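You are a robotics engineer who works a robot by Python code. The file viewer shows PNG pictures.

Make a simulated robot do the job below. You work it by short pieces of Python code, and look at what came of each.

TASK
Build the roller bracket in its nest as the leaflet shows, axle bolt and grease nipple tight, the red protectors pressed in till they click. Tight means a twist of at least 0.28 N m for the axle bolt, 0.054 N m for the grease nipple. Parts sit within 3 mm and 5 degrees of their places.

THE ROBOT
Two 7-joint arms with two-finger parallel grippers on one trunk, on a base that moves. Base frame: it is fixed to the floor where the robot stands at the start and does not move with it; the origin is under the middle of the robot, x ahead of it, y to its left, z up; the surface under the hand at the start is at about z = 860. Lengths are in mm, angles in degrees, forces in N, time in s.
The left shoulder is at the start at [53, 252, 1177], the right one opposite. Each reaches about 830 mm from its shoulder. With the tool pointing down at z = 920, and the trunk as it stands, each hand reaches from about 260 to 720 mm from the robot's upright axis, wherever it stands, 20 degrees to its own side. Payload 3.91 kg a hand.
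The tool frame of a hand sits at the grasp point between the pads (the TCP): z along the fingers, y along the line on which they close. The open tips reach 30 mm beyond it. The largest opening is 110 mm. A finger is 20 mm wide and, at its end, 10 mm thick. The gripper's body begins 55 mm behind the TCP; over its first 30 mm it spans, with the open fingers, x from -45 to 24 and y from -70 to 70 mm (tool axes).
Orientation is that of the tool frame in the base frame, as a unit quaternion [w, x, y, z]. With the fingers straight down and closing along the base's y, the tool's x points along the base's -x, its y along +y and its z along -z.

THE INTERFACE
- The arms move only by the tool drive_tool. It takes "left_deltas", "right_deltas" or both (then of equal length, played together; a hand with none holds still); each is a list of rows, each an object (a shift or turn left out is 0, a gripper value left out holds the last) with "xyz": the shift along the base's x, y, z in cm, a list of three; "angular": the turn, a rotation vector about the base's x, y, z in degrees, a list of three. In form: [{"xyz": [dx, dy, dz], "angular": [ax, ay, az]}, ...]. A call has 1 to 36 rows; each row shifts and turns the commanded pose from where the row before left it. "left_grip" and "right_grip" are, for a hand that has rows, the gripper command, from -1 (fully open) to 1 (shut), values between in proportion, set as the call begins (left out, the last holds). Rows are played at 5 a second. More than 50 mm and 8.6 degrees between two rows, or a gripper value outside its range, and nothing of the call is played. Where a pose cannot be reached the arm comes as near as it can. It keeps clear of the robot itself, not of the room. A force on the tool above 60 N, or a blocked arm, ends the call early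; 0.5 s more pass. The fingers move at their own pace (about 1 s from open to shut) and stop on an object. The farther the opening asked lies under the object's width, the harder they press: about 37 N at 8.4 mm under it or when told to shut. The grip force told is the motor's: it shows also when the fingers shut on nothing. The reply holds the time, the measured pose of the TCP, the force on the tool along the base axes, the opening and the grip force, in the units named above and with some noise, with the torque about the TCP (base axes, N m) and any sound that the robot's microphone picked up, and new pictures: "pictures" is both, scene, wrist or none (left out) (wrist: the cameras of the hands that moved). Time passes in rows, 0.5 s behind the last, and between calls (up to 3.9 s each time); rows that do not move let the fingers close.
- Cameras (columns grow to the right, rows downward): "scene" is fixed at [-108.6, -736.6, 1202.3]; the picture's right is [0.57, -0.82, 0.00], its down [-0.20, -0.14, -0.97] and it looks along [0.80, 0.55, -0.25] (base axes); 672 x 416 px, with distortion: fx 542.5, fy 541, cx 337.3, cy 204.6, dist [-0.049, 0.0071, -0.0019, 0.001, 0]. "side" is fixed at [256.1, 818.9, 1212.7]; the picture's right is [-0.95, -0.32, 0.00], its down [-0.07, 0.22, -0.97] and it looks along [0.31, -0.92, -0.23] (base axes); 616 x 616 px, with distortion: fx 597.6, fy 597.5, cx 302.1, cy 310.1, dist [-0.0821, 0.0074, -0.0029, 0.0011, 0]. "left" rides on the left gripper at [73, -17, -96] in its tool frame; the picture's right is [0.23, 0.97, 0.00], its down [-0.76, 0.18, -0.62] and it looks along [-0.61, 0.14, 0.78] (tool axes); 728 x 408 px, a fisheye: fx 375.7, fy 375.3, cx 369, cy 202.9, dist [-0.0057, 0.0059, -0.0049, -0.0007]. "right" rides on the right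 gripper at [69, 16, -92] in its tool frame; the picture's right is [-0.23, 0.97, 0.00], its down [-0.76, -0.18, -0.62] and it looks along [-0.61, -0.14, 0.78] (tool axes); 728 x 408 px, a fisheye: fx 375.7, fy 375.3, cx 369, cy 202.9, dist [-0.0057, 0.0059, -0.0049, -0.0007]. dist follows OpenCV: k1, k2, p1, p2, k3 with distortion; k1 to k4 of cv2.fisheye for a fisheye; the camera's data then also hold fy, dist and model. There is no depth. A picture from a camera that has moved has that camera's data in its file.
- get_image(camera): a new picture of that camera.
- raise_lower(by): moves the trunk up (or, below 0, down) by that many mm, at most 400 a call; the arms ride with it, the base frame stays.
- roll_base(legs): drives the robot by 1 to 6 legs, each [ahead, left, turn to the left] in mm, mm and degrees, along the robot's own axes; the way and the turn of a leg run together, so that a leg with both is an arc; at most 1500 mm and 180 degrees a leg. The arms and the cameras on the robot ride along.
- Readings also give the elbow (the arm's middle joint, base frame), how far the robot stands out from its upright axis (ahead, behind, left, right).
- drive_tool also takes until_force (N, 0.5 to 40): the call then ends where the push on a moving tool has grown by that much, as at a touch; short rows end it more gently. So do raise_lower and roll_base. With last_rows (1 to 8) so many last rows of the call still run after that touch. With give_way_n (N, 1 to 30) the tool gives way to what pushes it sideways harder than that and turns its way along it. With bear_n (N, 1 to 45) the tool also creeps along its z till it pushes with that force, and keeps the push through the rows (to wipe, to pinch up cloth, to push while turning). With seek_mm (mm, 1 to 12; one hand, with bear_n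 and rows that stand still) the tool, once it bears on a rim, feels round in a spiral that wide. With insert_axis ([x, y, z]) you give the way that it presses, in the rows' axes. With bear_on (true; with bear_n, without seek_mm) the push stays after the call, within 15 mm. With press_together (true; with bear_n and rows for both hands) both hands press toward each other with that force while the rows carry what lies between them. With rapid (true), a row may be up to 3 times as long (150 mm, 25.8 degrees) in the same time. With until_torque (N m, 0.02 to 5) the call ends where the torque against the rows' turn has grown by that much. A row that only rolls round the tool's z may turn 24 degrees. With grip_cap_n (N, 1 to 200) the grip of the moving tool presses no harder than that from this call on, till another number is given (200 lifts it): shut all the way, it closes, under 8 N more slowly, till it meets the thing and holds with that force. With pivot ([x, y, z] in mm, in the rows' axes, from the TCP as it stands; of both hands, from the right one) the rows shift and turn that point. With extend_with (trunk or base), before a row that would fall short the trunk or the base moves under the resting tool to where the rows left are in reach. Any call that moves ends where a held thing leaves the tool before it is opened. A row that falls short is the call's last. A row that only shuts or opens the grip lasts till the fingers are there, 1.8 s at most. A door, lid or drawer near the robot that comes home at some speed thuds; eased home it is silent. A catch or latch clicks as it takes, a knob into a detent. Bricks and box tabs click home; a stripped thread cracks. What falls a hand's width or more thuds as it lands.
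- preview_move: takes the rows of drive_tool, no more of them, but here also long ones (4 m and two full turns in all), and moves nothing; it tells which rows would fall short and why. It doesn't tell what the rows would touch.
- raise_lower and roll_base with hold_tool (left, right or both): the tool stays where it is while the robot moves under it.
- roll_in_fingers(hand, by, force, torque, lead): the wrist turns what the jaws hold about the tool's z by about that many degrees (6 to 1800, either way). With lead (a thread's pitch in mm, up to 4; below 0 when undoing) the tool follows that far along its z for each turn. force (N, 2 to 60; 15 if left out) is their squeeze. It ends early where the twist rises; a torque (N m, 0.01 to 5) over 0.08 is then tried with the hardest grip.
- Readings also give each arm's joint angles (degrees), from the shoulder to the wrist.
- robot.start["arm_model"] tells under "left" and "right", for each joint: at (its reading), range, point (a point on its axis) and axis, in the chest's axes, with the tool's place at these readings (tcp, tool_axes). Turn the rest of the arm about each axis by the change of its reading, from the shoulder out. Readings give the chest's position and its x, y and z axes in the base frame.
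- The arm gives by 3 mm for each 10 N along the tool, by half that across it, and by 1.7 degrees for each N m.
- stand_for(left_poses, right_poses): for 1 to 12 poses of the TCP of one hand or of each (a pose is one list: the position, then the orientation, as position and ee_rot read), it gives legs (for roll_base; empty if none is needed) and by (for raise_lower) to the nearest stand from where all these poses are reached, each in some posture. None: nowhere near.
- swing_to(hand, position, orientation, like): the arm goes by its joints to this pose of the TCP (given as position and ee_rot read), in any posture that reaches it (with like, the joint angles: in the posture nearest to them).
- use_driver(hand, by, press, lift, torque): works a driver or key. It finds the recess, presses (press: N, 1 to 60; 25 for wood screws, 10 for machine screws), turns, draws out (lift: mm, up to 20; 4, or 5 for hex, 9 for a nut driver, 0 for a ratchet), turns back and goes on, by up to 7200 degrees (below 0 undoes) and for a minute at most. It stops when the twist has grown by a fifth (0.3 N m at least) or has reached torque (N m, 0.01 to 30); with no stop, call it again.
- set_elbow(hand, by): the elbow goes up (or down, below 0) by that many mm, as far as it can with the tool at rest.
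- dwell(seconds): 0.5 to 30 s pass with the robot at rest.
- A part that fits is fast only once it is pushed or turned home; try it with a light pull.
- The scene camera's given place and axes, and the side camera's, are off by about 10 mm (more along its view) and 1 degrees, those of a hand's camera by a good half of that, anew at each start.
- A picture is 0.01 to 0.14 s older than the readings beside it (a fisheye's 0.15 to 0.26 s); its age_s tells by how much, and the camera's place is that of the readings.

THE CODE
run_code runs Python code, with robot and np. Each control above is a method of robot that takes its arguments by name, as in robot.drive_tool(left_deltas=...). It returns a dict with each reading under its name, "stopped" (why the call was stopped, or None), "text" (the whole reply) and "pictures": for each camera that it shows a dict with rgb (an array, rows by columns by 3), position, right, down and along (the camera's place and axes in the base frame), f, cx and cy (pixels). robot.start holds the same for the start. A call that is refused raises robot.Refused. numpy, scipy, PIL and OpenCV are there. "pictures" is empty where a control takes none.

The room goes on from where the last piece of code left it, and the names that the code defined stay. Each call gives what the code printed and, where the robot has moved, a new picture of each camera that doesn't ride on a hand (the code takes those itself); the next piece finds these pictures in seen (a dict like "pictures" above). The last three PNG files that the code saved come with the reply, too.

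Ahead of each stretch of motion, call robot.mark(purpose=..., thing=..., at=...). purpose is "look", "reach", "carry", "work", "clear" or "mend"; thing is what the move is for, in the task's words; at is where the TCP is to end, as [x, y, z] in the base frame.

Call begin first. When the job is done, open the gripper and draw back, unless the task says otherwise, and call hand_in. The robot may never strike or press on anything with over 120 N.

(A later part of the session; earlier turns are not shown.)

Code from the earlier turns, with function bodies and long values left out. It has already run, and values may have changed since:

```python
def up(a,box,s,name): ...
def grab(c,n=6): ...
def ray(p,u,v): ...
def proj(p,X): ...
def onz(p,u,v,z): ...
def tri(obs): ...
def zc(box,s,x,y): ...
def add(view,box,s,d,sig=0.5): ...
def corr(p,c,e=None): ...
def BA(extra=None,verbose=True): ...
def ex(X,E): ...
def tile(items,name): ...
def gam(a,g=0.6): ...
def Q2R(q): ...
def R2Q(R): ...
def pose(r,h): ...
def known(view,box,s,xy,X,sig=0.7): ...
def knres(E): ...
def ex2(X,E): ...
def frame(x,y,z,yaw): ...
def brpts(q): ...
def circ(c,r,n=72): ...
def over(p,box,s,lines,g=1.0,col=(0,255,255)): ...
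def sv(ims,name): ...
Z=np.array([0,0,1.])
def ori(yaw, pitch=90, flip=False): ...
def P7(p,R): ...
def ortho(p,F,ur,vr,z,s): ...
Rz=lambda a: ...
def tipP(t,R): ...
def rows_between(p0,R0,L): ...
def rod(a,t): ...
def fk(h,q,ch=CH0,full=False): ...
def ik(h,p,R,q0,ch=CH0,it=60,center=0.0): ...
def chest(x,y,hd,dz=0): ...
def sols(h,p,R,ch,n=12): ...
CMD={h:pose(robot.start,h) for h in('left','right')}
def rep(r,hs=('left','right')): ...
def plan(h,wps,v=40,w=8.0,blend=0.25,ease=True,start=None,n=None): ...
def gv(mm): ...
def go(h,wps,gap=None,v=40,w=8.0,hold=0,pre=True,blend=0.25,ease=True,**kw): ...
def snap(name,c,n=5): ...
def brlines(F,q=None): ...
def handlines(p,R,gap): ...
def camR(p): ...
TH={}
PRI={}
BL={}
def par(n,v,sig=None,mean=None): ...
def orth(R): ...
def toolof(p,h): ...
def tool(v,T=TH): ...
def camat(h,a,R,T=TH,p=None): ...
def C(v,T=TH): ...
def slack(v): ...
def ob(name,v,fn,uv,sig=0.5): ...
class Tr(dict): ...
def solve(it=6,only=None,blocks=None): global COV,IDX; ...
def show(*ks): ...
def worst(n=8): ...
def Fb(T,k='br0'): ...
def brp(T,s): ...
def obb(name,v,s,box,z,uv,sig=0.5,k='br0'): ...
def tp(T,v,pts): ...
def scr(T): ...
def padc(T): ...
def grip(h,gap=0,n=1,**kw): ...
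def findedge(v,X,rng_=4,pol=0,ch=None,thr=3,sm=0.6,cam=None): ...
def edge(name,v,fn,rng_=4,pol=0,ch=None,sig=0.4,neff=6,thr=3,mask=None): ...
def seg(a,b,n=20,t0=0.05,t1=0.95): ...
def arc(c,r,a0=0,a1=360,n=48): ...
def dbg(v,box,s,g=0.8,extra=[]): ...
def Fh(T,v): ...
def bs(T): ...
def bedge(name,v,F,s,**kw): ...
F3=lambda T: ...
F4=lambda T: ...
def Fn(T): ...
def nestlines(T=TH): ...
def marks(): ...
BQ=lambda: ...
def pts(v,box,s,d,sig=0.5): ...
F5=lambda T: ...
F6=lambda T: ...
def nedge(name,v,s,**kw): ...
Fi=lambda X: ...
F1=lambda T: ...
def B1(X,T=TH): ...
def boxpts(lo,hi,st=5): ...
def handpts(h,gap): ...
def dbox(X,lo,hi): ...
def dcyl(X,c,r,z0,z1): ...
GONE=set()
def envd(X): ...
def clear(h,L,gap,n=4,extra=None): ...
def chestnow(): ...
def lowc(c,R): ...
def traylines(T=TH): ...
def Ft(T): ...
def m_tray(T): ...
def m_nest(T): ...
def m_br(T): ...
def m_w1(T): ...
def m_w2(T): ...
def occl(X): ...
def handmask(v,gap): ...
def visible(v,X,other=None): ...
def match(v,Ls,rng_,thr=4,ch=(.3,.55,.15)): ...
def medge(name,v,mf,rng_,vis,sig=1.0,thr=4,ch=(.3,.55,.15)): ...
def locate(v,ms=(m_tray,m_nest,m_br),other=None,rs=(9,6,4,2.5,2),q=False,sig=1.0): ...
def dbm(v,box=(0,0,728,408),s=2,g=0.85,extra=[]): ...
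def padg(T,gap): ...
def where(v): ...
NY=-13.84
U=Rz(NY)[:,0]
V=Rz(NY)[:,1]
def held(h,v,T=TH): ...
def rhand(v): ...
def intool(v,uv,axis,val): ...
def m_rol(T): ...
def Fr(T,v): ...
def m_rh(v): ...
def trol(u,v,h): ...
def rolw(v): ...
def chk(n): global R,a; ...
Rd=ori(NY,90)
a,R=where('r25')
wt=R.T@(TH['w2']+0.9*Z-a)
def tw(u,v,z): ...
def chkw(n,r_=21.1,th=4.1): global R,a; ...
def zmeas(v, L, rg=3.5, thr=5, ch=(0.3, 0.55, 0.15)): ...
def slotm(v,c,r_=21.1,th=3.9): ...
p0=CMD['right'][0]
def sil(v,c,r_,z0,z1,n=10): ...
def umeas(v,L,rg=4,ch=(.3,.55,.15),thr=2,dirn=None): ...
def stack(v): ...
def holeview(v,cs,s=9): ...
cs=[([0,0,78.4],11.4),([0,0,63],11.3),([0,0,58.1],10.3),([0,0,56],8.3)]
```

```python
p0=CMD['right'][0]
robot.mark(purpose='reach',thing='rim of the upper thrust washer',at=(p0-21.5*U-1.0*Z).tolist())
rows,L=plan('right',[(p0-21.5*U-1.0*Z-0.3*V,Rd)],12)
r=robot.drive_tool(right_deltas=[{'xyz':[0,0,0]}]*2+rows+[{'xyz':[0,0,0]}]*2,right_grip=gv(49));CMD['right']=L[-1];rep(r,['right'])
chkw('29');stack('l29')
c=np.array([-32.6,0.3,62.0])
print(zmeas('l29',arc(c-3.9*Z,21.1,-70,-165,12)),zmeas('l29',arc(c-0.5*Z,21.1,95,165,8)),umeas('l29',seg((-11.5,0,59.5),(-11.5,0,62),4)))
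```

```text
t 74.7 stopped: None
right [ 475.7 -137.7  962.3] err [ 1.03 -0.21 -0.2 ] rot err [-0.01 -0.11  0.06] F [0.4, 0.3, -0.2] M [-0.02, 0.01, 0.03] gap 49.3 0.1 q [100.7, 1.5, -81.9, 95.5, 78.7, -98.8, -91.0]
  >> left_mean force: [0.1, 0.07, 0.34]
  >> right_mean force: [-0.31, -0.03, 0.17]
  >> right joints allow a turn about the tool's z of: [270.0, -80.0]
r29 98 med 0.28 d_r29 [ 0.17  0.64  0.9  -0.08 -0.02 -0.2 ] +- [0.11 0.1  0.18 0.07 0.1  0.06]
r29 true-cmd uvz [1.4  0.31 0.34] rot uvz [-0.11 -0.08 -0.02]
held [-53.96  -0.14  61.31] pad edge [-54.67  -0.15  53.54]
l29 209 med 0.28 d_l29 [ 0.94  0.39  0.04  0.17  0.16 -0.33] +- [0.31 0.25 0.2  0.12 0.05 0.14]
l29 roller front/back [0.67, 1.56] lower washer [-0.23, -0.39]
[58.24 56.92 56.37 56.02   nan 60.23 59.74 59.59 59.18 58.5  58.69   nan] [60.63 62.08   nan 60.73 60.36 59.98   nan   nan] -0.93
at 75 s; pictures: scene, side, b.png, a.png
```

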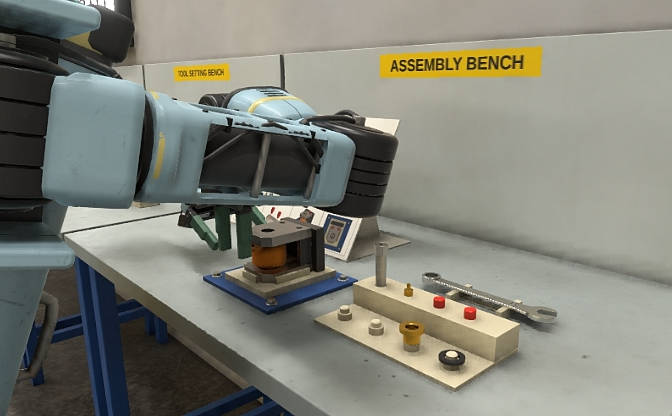

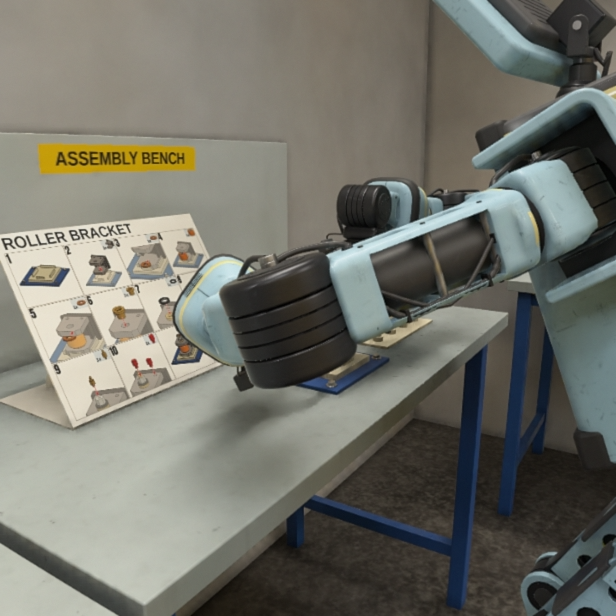

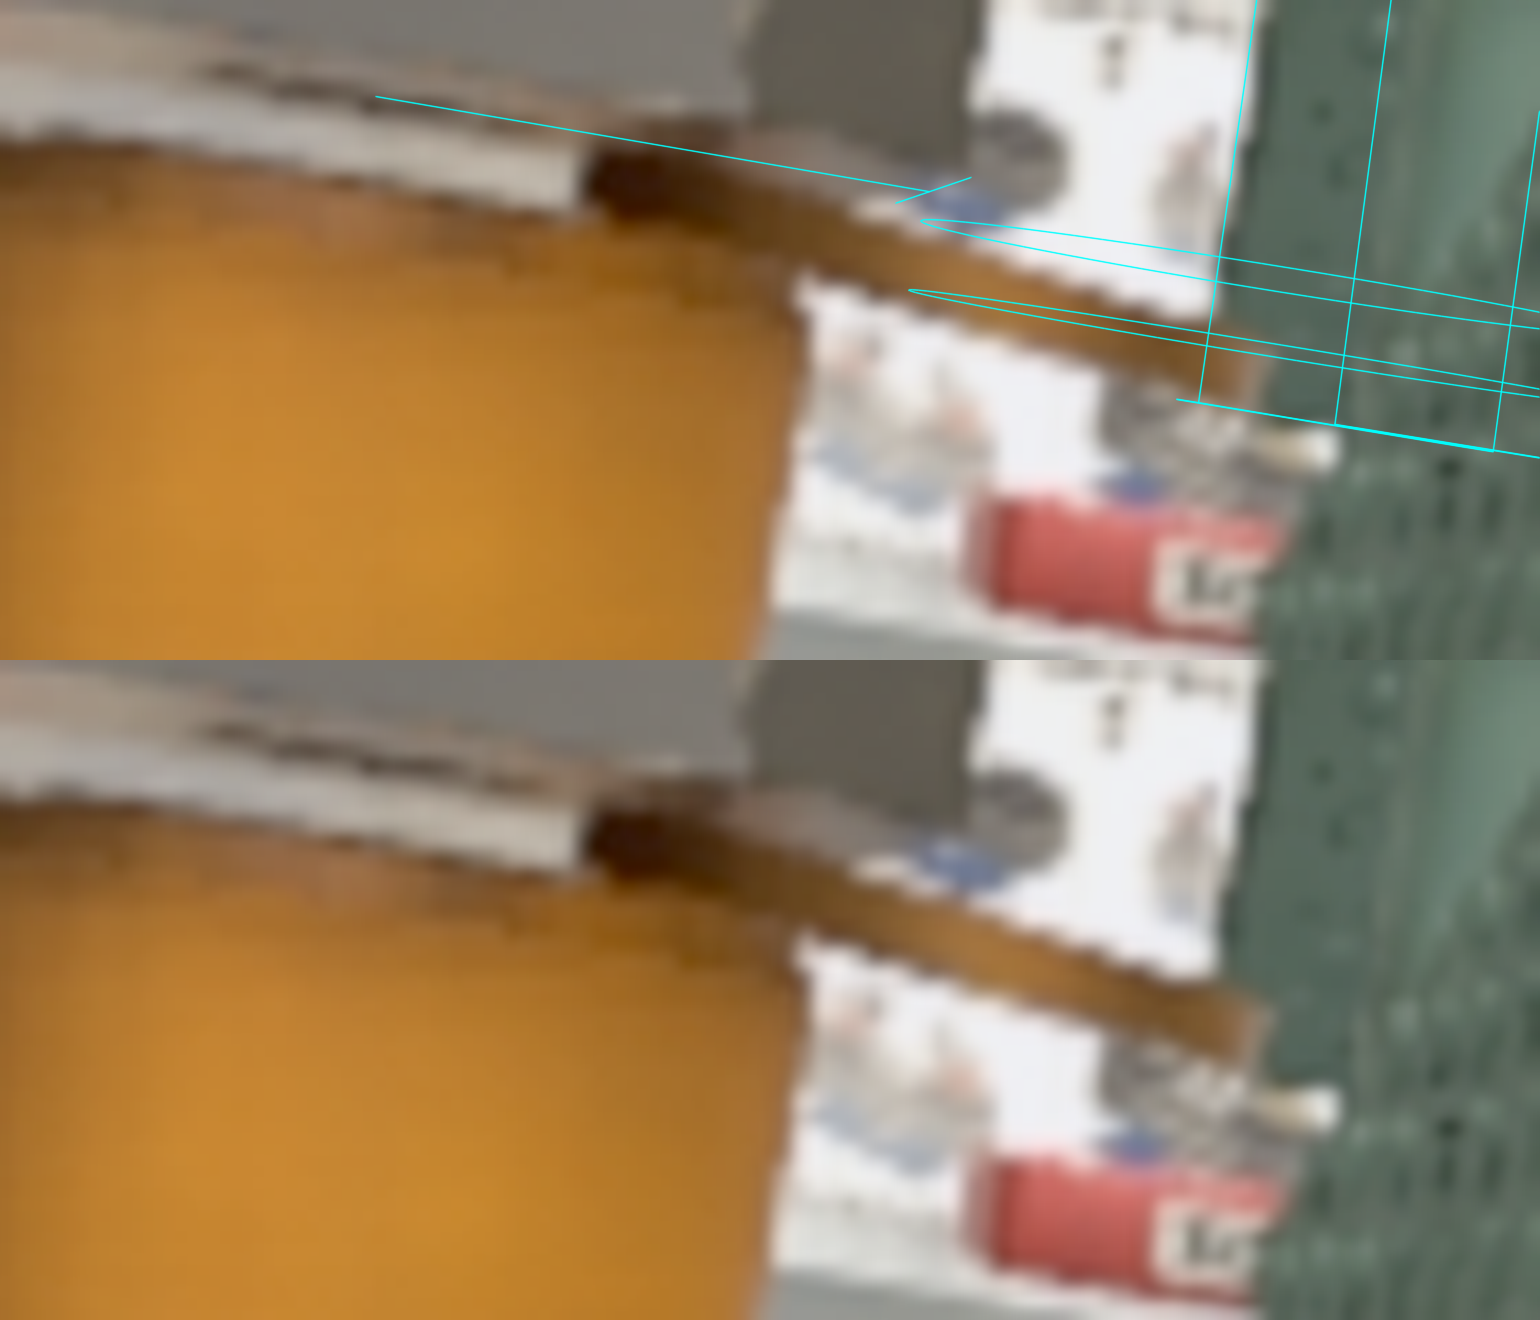

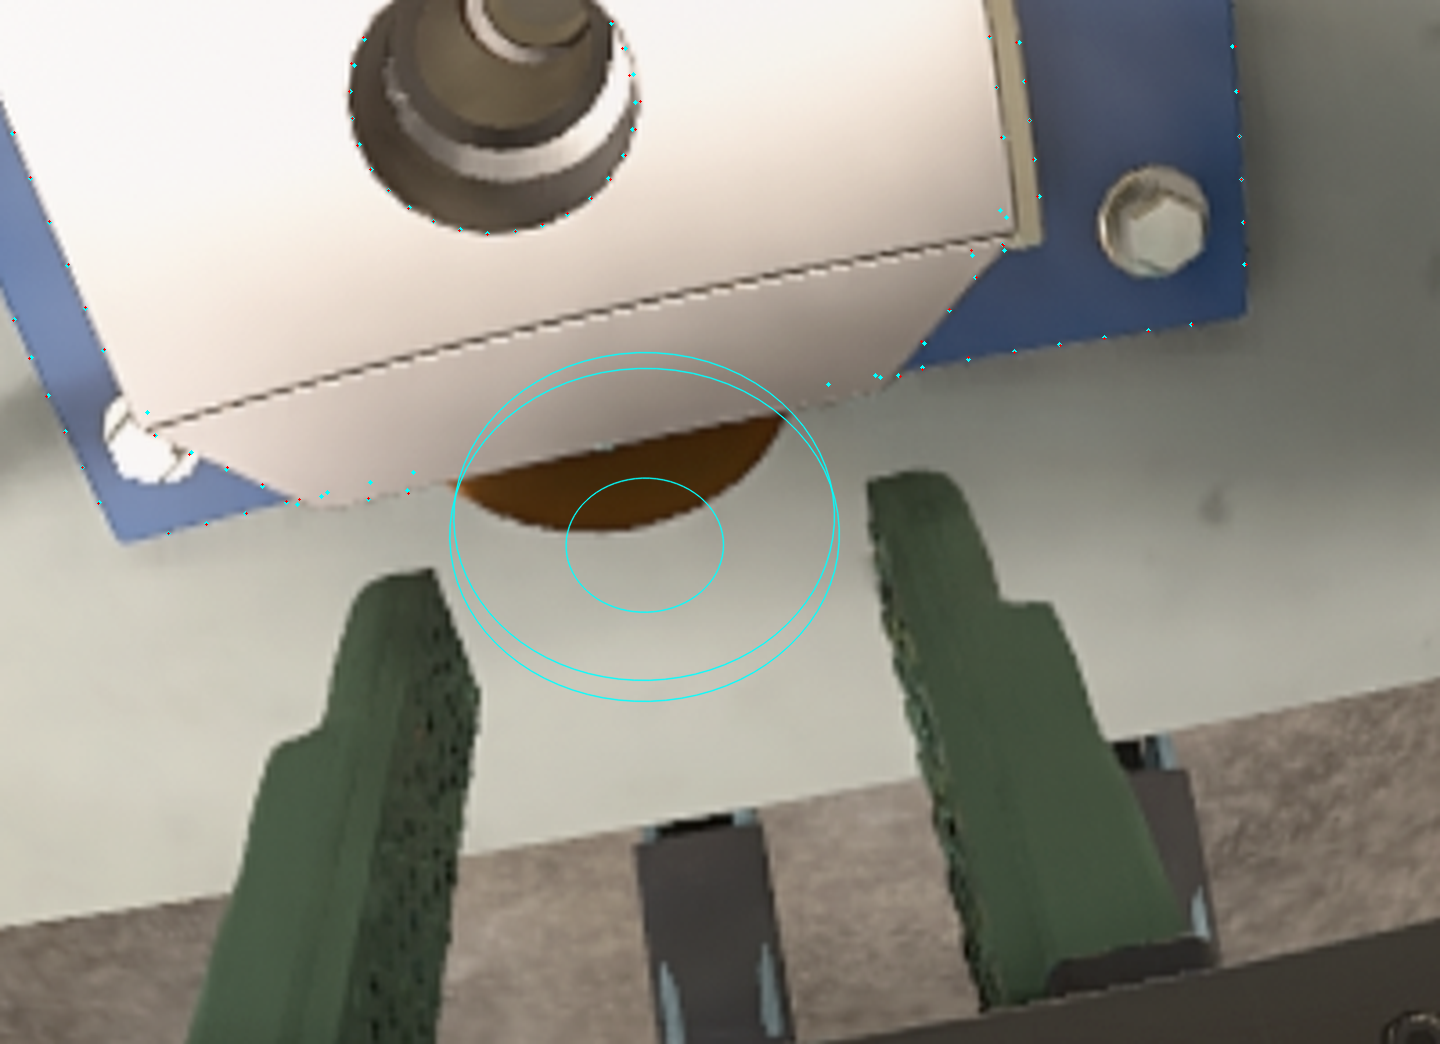

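```python
p0=CMD['right'][0]
prof=[(0,-1.8),(0,-3),(0,-3),(1.5,-2.6),(3.5,-1.8),(6,-0.85),(9,0.25),(12,1.25),(15,1.95),(17.5,2.45),(19.7,2.85),(21,3.05)]
L=[(p0+u*U+z*Z+0.2*V,Rd) for u,z in prof]
robot.mark(purpose='work',thing='upper thrust washer, pushed in over the roller',at=L[-1][0].tolist())
r=robot.drive_tool(right_deltas=rows_between(p0,Rd,L)+[{'xyz':[0,0,0]}]*2,right_grip=gv(15),until_force=2.5);CMD['right']=L[-1];rep(r,['right'])
chkw('30');stack('l30')
```

```text
t 77.7 stopped: None
right [ 494.8 -142.7  965.6] err [-0.31 -0.38  0.05] rot err [-0.01 -0.11  0.06] F [-0.4, 0.2, 0.5] M [-0.01, -0.01, 0.01] gap 15.0 0.0 q [101.4, 1.1, -81.3, 91.2, 78.8, -98.6, -94.8]
  >> left_mean force: [-0.24, 0.07, 0.21]
  >> right_mean force: [-0.36, -0.11, 0.14]
  >> right joints allow a turn about the tool's z of: [270.0, -70.0]
r30 107 med 0.22 d_r30 [ 0.29  0.86  1.55 -0.01  0.03 -0.09] +- [0.11 0.09 0.15 0.06 0.12 0.07]
r30 true-cmd uvz [ 0.61 -0.23  0.29] rot uvz [-0.14 -0.04  0.02]
held [-33.78  -0.5   64.3 ] pad edge [-34.49  -0.52  56.54]
l30 182 med 0.23 d_l30 [ 0.94  0.42 -0.03  0.11  0.15 -0.24] +- [0.34 0.26 0.22 0.13 0.06 0.15]
l30 roller front/back [0.83, 1.72] lower washer [-0.1, -0.23]
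at 78 s; pictures: scene, side, b.png, a.png
```

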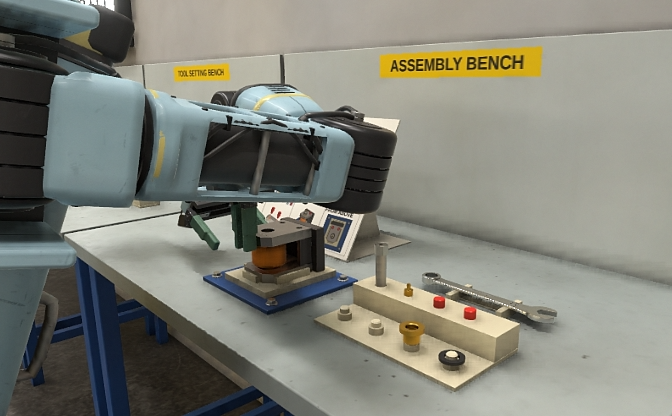

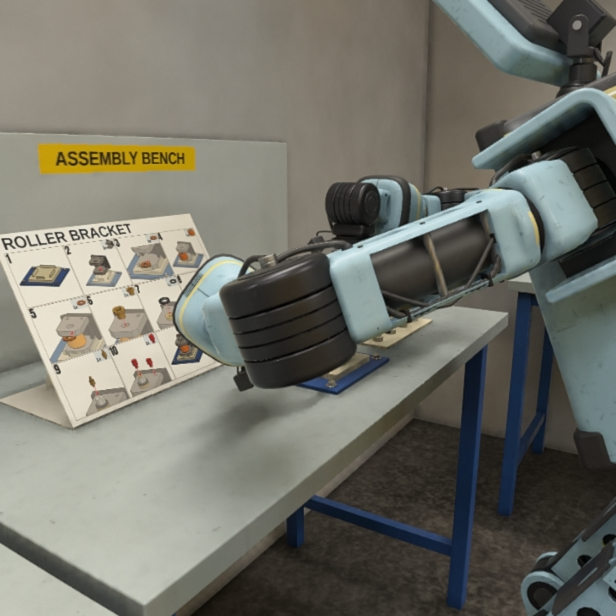

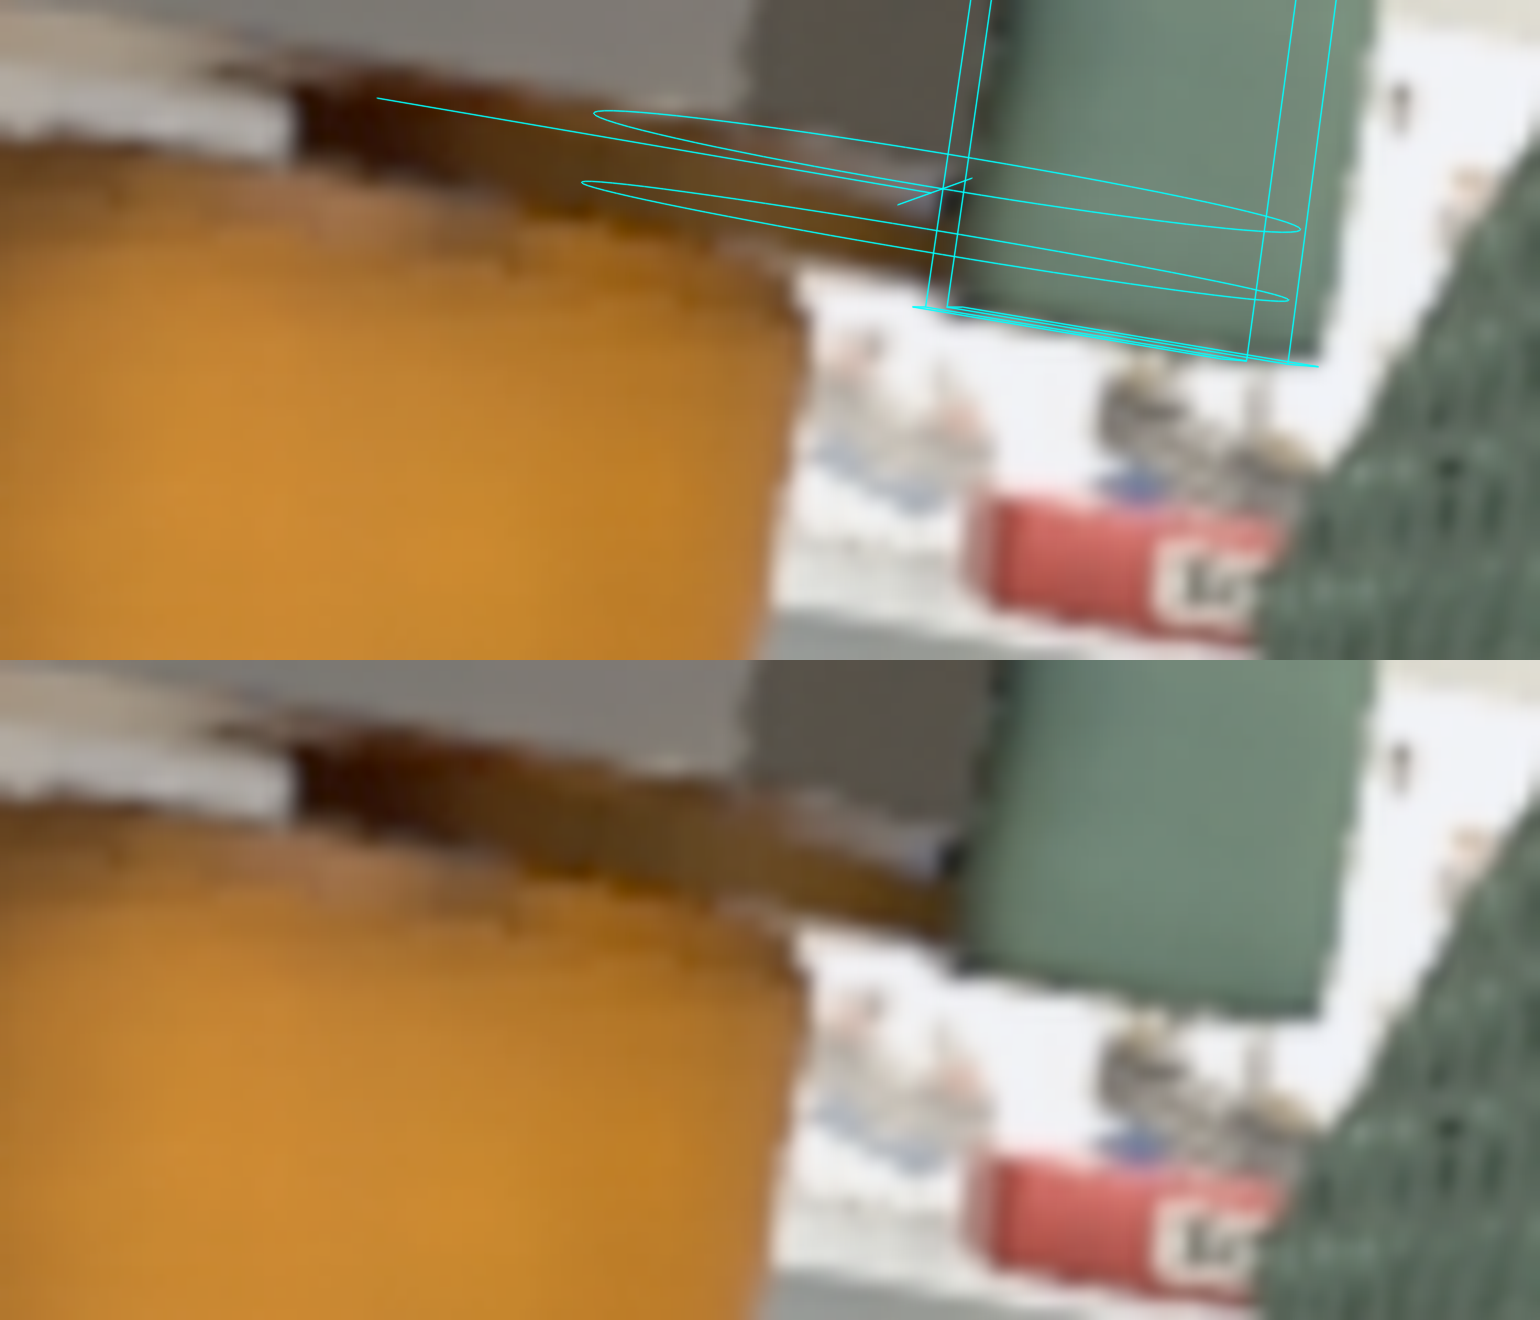

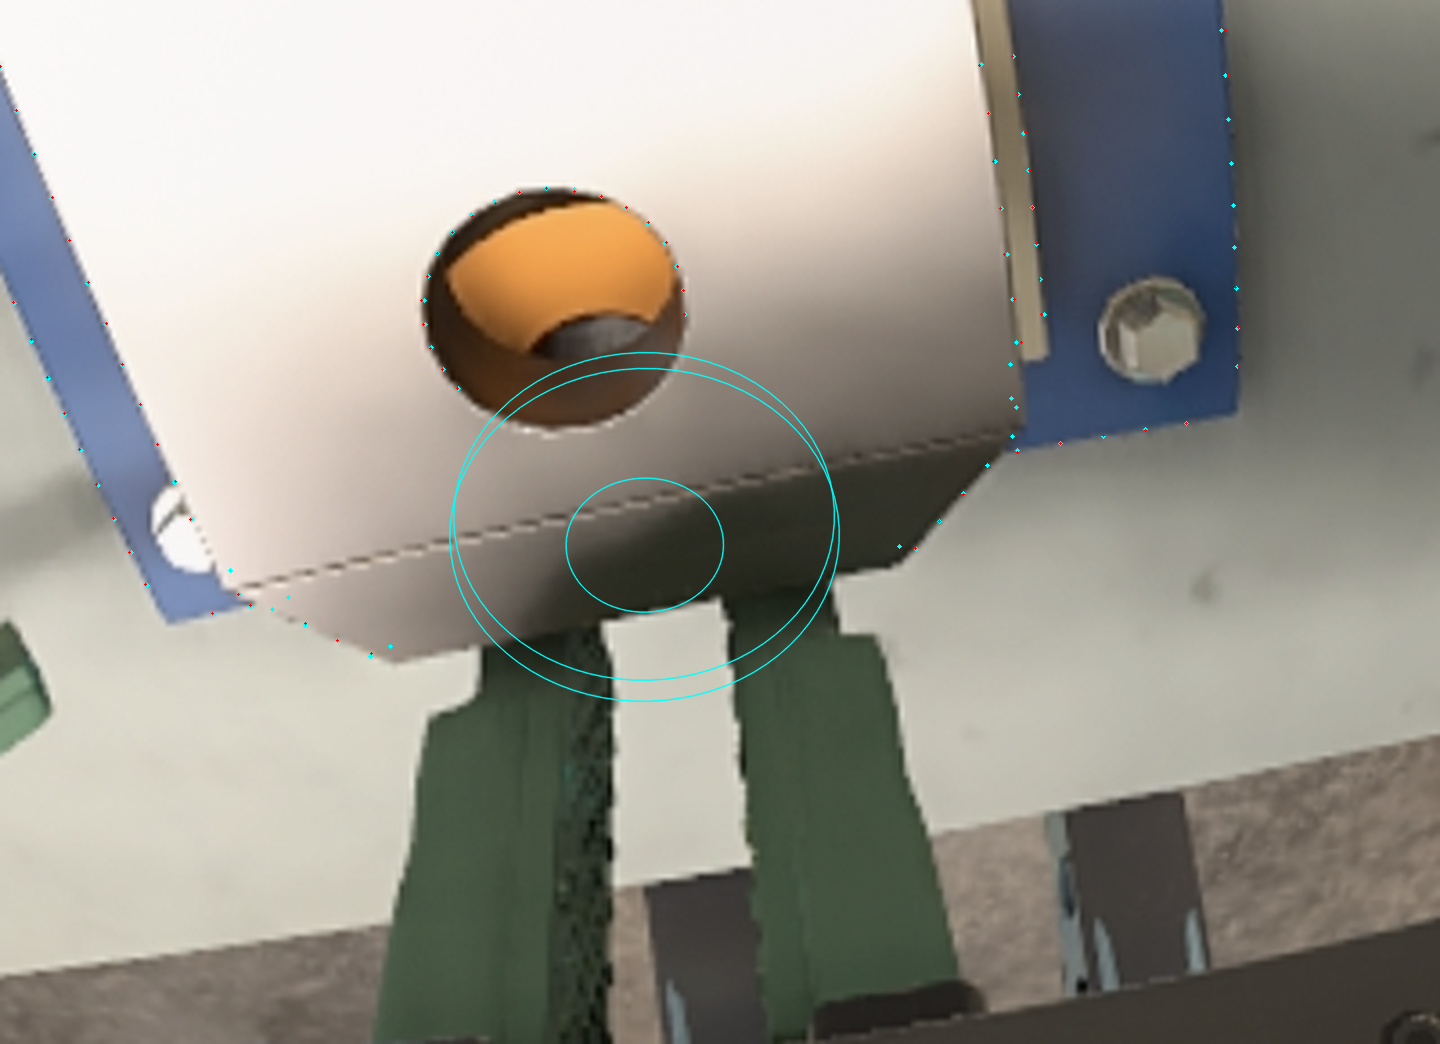

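```python
par('uw',[-15.5,0],3)
def fituw(v,r2=8.4,rs=(7,4,2)):
    mf=lambda T:[F1(T)(arc([*T['uw'],62.1],21.1,n=120)),F1(T)(arc([*T['uw'],62.1],r2,n=48))]
    for rg in rs:
        X=B1(np.vstack(mf(TH)));o=B1(C(v)['position']);vis=np.ones(len(X),bool)
        for z in(63,78.4): vis&=np.linalg.norm((X+(o-X)*((z-X[:,2])/(o[2]-X[:,2]))[:,None])[:,:2],axis=1)<10.3
        medge('uw'+v,v,mf,rg,vis,ch=(1,0,0));PRI['uw']=(TH['uw'].copy(),np.array([3,3.]));solve(3,['uw'],['uw'+v])
    show('uw');BL.pop('uw'+v)
fituw('r30')
def m_bw(T): return [arc(T['bw'],T['rad'][2],n=36)]
def m_bush(T): return [arc(T['bush'],T['rad'][3],n=36)]
for v in('r24','r25','r9','r10','r12'):
    for nm,mf in(('bw',m_bw),('bush',m_bush)):
        X=np.vstack(mf(TH));far=((X-TH[nm])[:,:2]@(TH[nm]-C(v)['position'])[:2])>0
        medge(nm+v,v,mf,3,visible(v,X)&far,ch=(.3,.55,.15) if nm=='bw' else (0,0,1))
solve(3,['bw','bush','rad']);show('bw','bush','rad')
OFF=np.array([0,.4,-.9]);p0=CMD['right'][0]
gbw=tipP(TH['bw']-8.8*U-7.5*Z,Rd)
wp=[(p0-16*U+1*Z,Rd),(p0-22*U-70*V+4*Z,Rd),(gbw+62*Z+45*V-8*U,Rd),(gbw-OFF+18*Z,Rd)]
rows,L=plan('right',wp,40);print(len(rows),clear('right',L,44,5))
robot.mark(purpose='reach',thing='black washer',at=gbw.tolist())
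r=go('right',wp,gap=44,v=40,hold=3)
snap('r31','right');snap('l31','left');snap('sc31','scene')
locate('r31',(m_tray,m_nest,m_br));a,R=where('r31');print((TH['bw']-(a+R@[10,0,30]))@Rz(NY))
sv(dbm('r31',extra=m_bw(TH)+m_bush(TH)),'a.png')
```

```text
uw [-15.66  -2.14] +- [0.11 0.3 ]
bw [ 442.48 -524.3   879.13] +- [0.13 0.17 0.26]
bush [ 457.66 -462.7   895.95] +- [0.09 0.1  0.2 ]
rad [21.13  8.5  16.01 15.94  8.5  29.  ] +- [0.03 1.   0.16 0.12 1.   1.  ]
13 [(('fing', 'bush'), (7.4, 11)), (('fing', 'bw'), (10.1, 12)), (('fing', 'upper'), (14.2, 0)), (('fing', 'tray'), (26.0, 12)), (('fing', 'bench'), (30.3, 12))]
t 81.0 stopped: None
right [ 433.3 -522.7  920.6] err [-0.64 -0.11  0.07] rot err [-0.01 -0.11  0.06] F [-0.3, -0.1, 0.6] M [0.02, 0.0, 0.01] gap 44.0 0.0 q [93.9, 57.8, -77.3, 107.6, 79.6, -89.8, -134.5]
  >> left_mean force: [0.17, 0.0, -0.16]
  >> right_mean force: [0.26, -0.02, 0.11]
  >> right joints allow a turn about the tool's z of: [310.0, -30.0]
r31 167 med 0.15 d_r31 [0.49 0.18 2.39 0.01 0.2  0.04] +- [0.15 0.13 0.35 0.09 0.11 0.06]
r31 true-cmd uvz [ 1.2  -0.09  1.16] rot uvz [-0.16  0.14  0.07]
[ -2.42   0.55 -12.54]
at 81 s; pictures: scene, side, a.png
```

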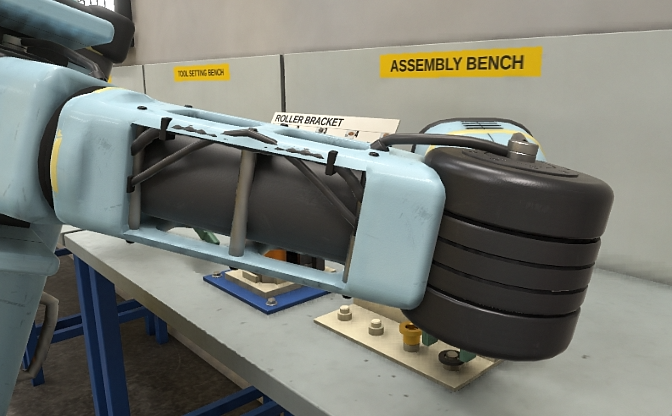

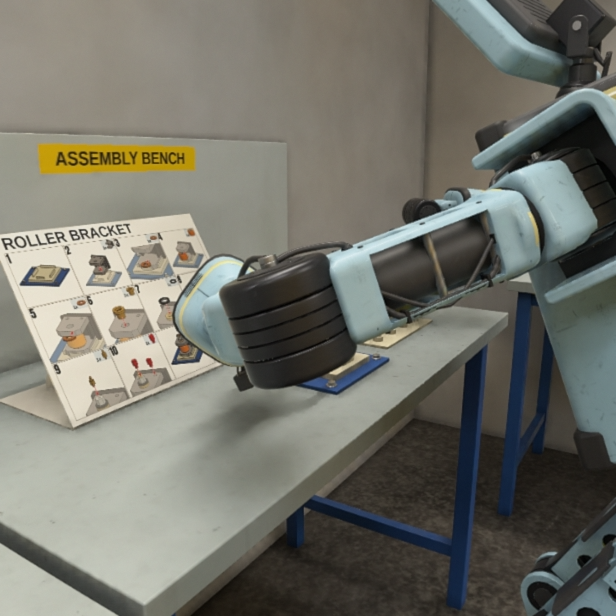

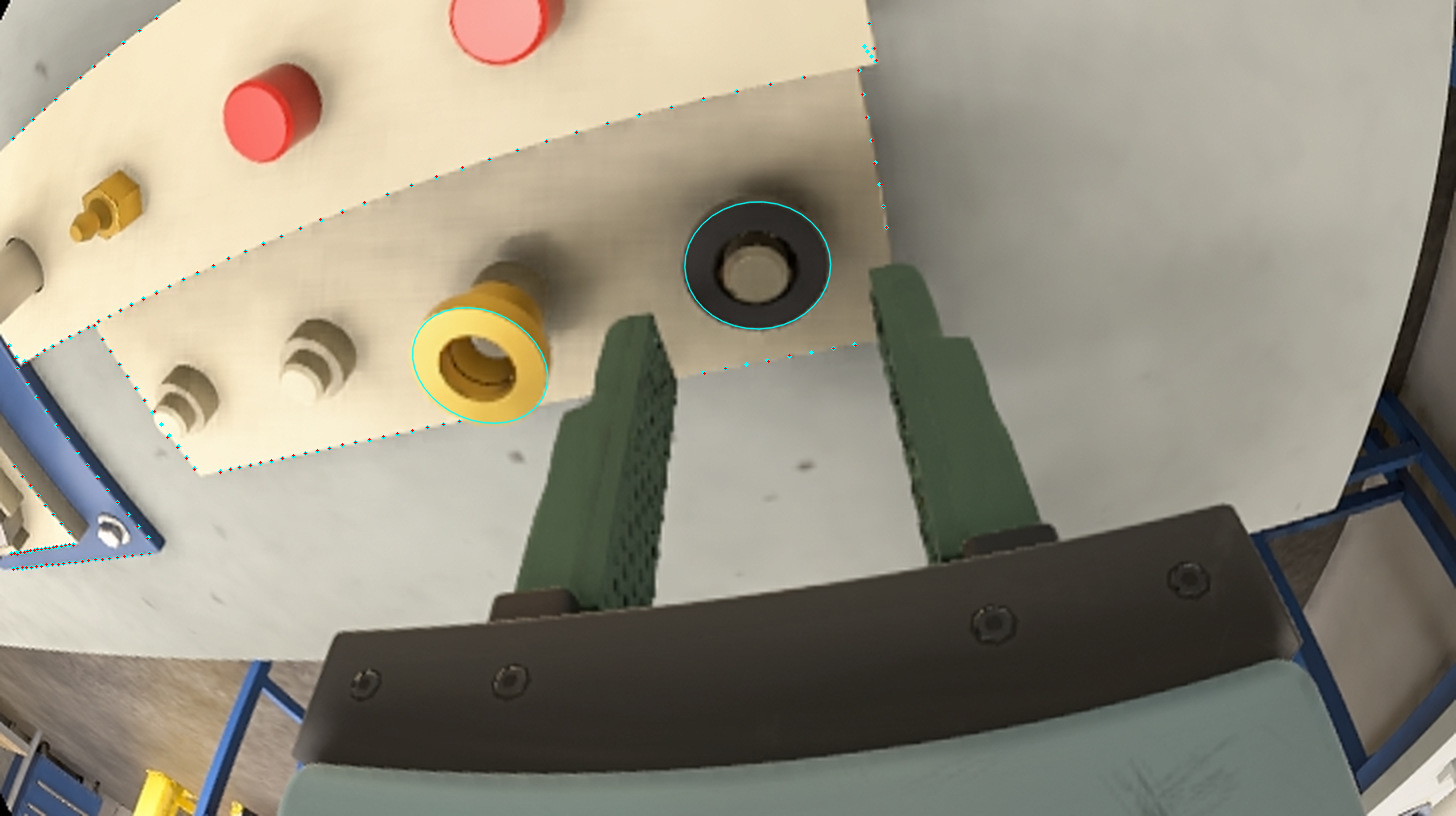

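```python
rel=(TH['bw']-(a+R@[10,0,30]))@Rz(NY)
r=go('right',[(CMD['right'][0]+(rel[0]+1.0)*U+rel[1]*V+(rel[2]-5.2)*Z,Rd)],v=12,hold=1)
r=grip('right',0,1,grip_cap_n=22)
snap('r32','right');locate('r32',(m_tray,m_nest,m_br,m_bush));a,R=where('r32');print((TH['bw']-(a+R@[10,0,30]))@Rz(NY))
wt=R.T@(TH['bw']-a);wt[1]=0;print(wt)
assert 28<r['right_finger_gap']<33 and wt[2]<26.8
GONE.add('bw');OFF=np.array([1.2,.3,.35]);p0=CMD['right'][0]
wpts=np.vstack([circ([0,0,z],16.1,36) for z in(0,-4.2)])@Rd+wt
wp=[(p0+36*Z,Rd),(tw(-25,-330,60),Rd),(tw(-62,-70,62.5)-OFF,Rd),(tw(-56.5,-8.2,62.2)-OFF,Rd)]
rows,L=plan('right',wp,36);cl=clear('right',[(p+OFF,R_) for p,R_ in L],32,5,extra=wpts);print(len(rows),cl)
assert cl[0][1][0]>5
robot.mark(purpose='carry',thing='black washer, to push the upper thrust washer home',at=tw(-56.5,-8.2,62.2).tolist())
r=go('right',wp,v=36,hold=3)
chkw('33',16,4);slotm('l33',B1(a+R@wt),16,4);fituw('r33')
```

```text
t 82.1 stopped: None
right [ 434.3 -522.8  903.3] err [ 1.61 -1.08  0.51] rot err [-0.01 -0.11  0.06] F [0.3, 0.3, 0.3] M [-0.01, -0.02, 0.02] gap 44.0 0.0 q [92.1, 57.5, -78.0, 107.1, 78.0, -88.0, -134.5]
  >> right joints allow a turn about the tool's z of: [310.0, -30.0]
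t 83.3 stopped: None
right [ 434.1 -522.5  903.2] err [ 1.41 -0.78  0.41] rot err [-0.01 -0.11  0.06] F [0.7, 0.3, 0.0] M [0.02, -0.01, 0.03] gap 30.7 22.7 q [92.1, 57.5, -78.0, 107.2, 77.9, -88.0, -134.5]
  >> left_mean force: [0.11, 0.13, 0.14]
  >> right_mean force: [0.03, 0.11, -0.05]
  >> right joints allow a turn about the tool's z of: [310.0, -30.0]
r32 173 med 0.19 d_r32 [ 0.84  0.63  1.61  0.1   0.22 -0.14] +- [0.1  0.09 0.19 0.06 0.12 0.05]
r32 true-cmd uvz [0.95 0.42 0.46] rot uvz [-0.07  0.22  0.01]
[-0.71 -0.55  5.91]
[ 9.26  0.   24.09]
14 [(('held', 'upper'), (7.4, 13)), (('fing', 'bush'), (19.8, 1)), (('fing', 'tray'), (20.3, 0)), (('held', 'tray'), (22.0, 0)), (('fing', 'upper'), (22.5, 13))]
t 86.8 stopped: None
right [ 472.1 -143.8  964.7] err [ 0.14  1.65 -0.55] rot err [-0.01 -0.11  0.06] F [0.1, 0.3, 0.2] M [-0.03, -0.04, 0.01] gap 30.7 21.5 q [100.7, 2.8, -81.2, 97.1, 78.9, -99.5, -90.7]
  >> left_mean force: [-0.23, 0.0, -0.08]
  >> right_mean force: [0.16, 0.2, -0.39]
  >> right joints allow a turn about the tool's z of: [260.0, -80.0]
r33 111 med 0.36 d_r33 [-0.88  0.66  1.71 -0.22 -0.11 -0.1 ] +- [0.1  0.09 0.18 0.07 0.08 0.06]
r33 true-cmd uvz [ 0.36  1.23 -0.35] rot uvz [-0.21 -0.25 -0.06]
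held [-57.13  -7.64  61.54] pad edge [-56.37  -7.67  55.64]
l33 213 med 0.29 d_l33 [ 0.83  0.31 -0.11  0.1   0.16 -0.21] +- [0.31 0.25 0.2  0.12 0.05 0.14]
w top [61.48 61.41 61.54 61.73 61.98 62.04 61.67 61.85 62.1  61.91]
w bot [58.08 58.15 58.35 58.56 58.3  58.16 58.44 58.58 58.24 58.45]
tire [58.1  58.15 57.9    nan 56.83 57.07]
hub [57.13 57.44 57.56 57.68 58.57 58.04 58.28 57.98]
ceil far [63.14 63.07 63.65 63.51 64.32   nan]
ceil near [62.89 63.   63.5  62.95 63.33 62.89]
uw [-16.06  -0.57] +- [0.09 0.25]
at 87 s; pictures: scene, side, b.png, a.png
```

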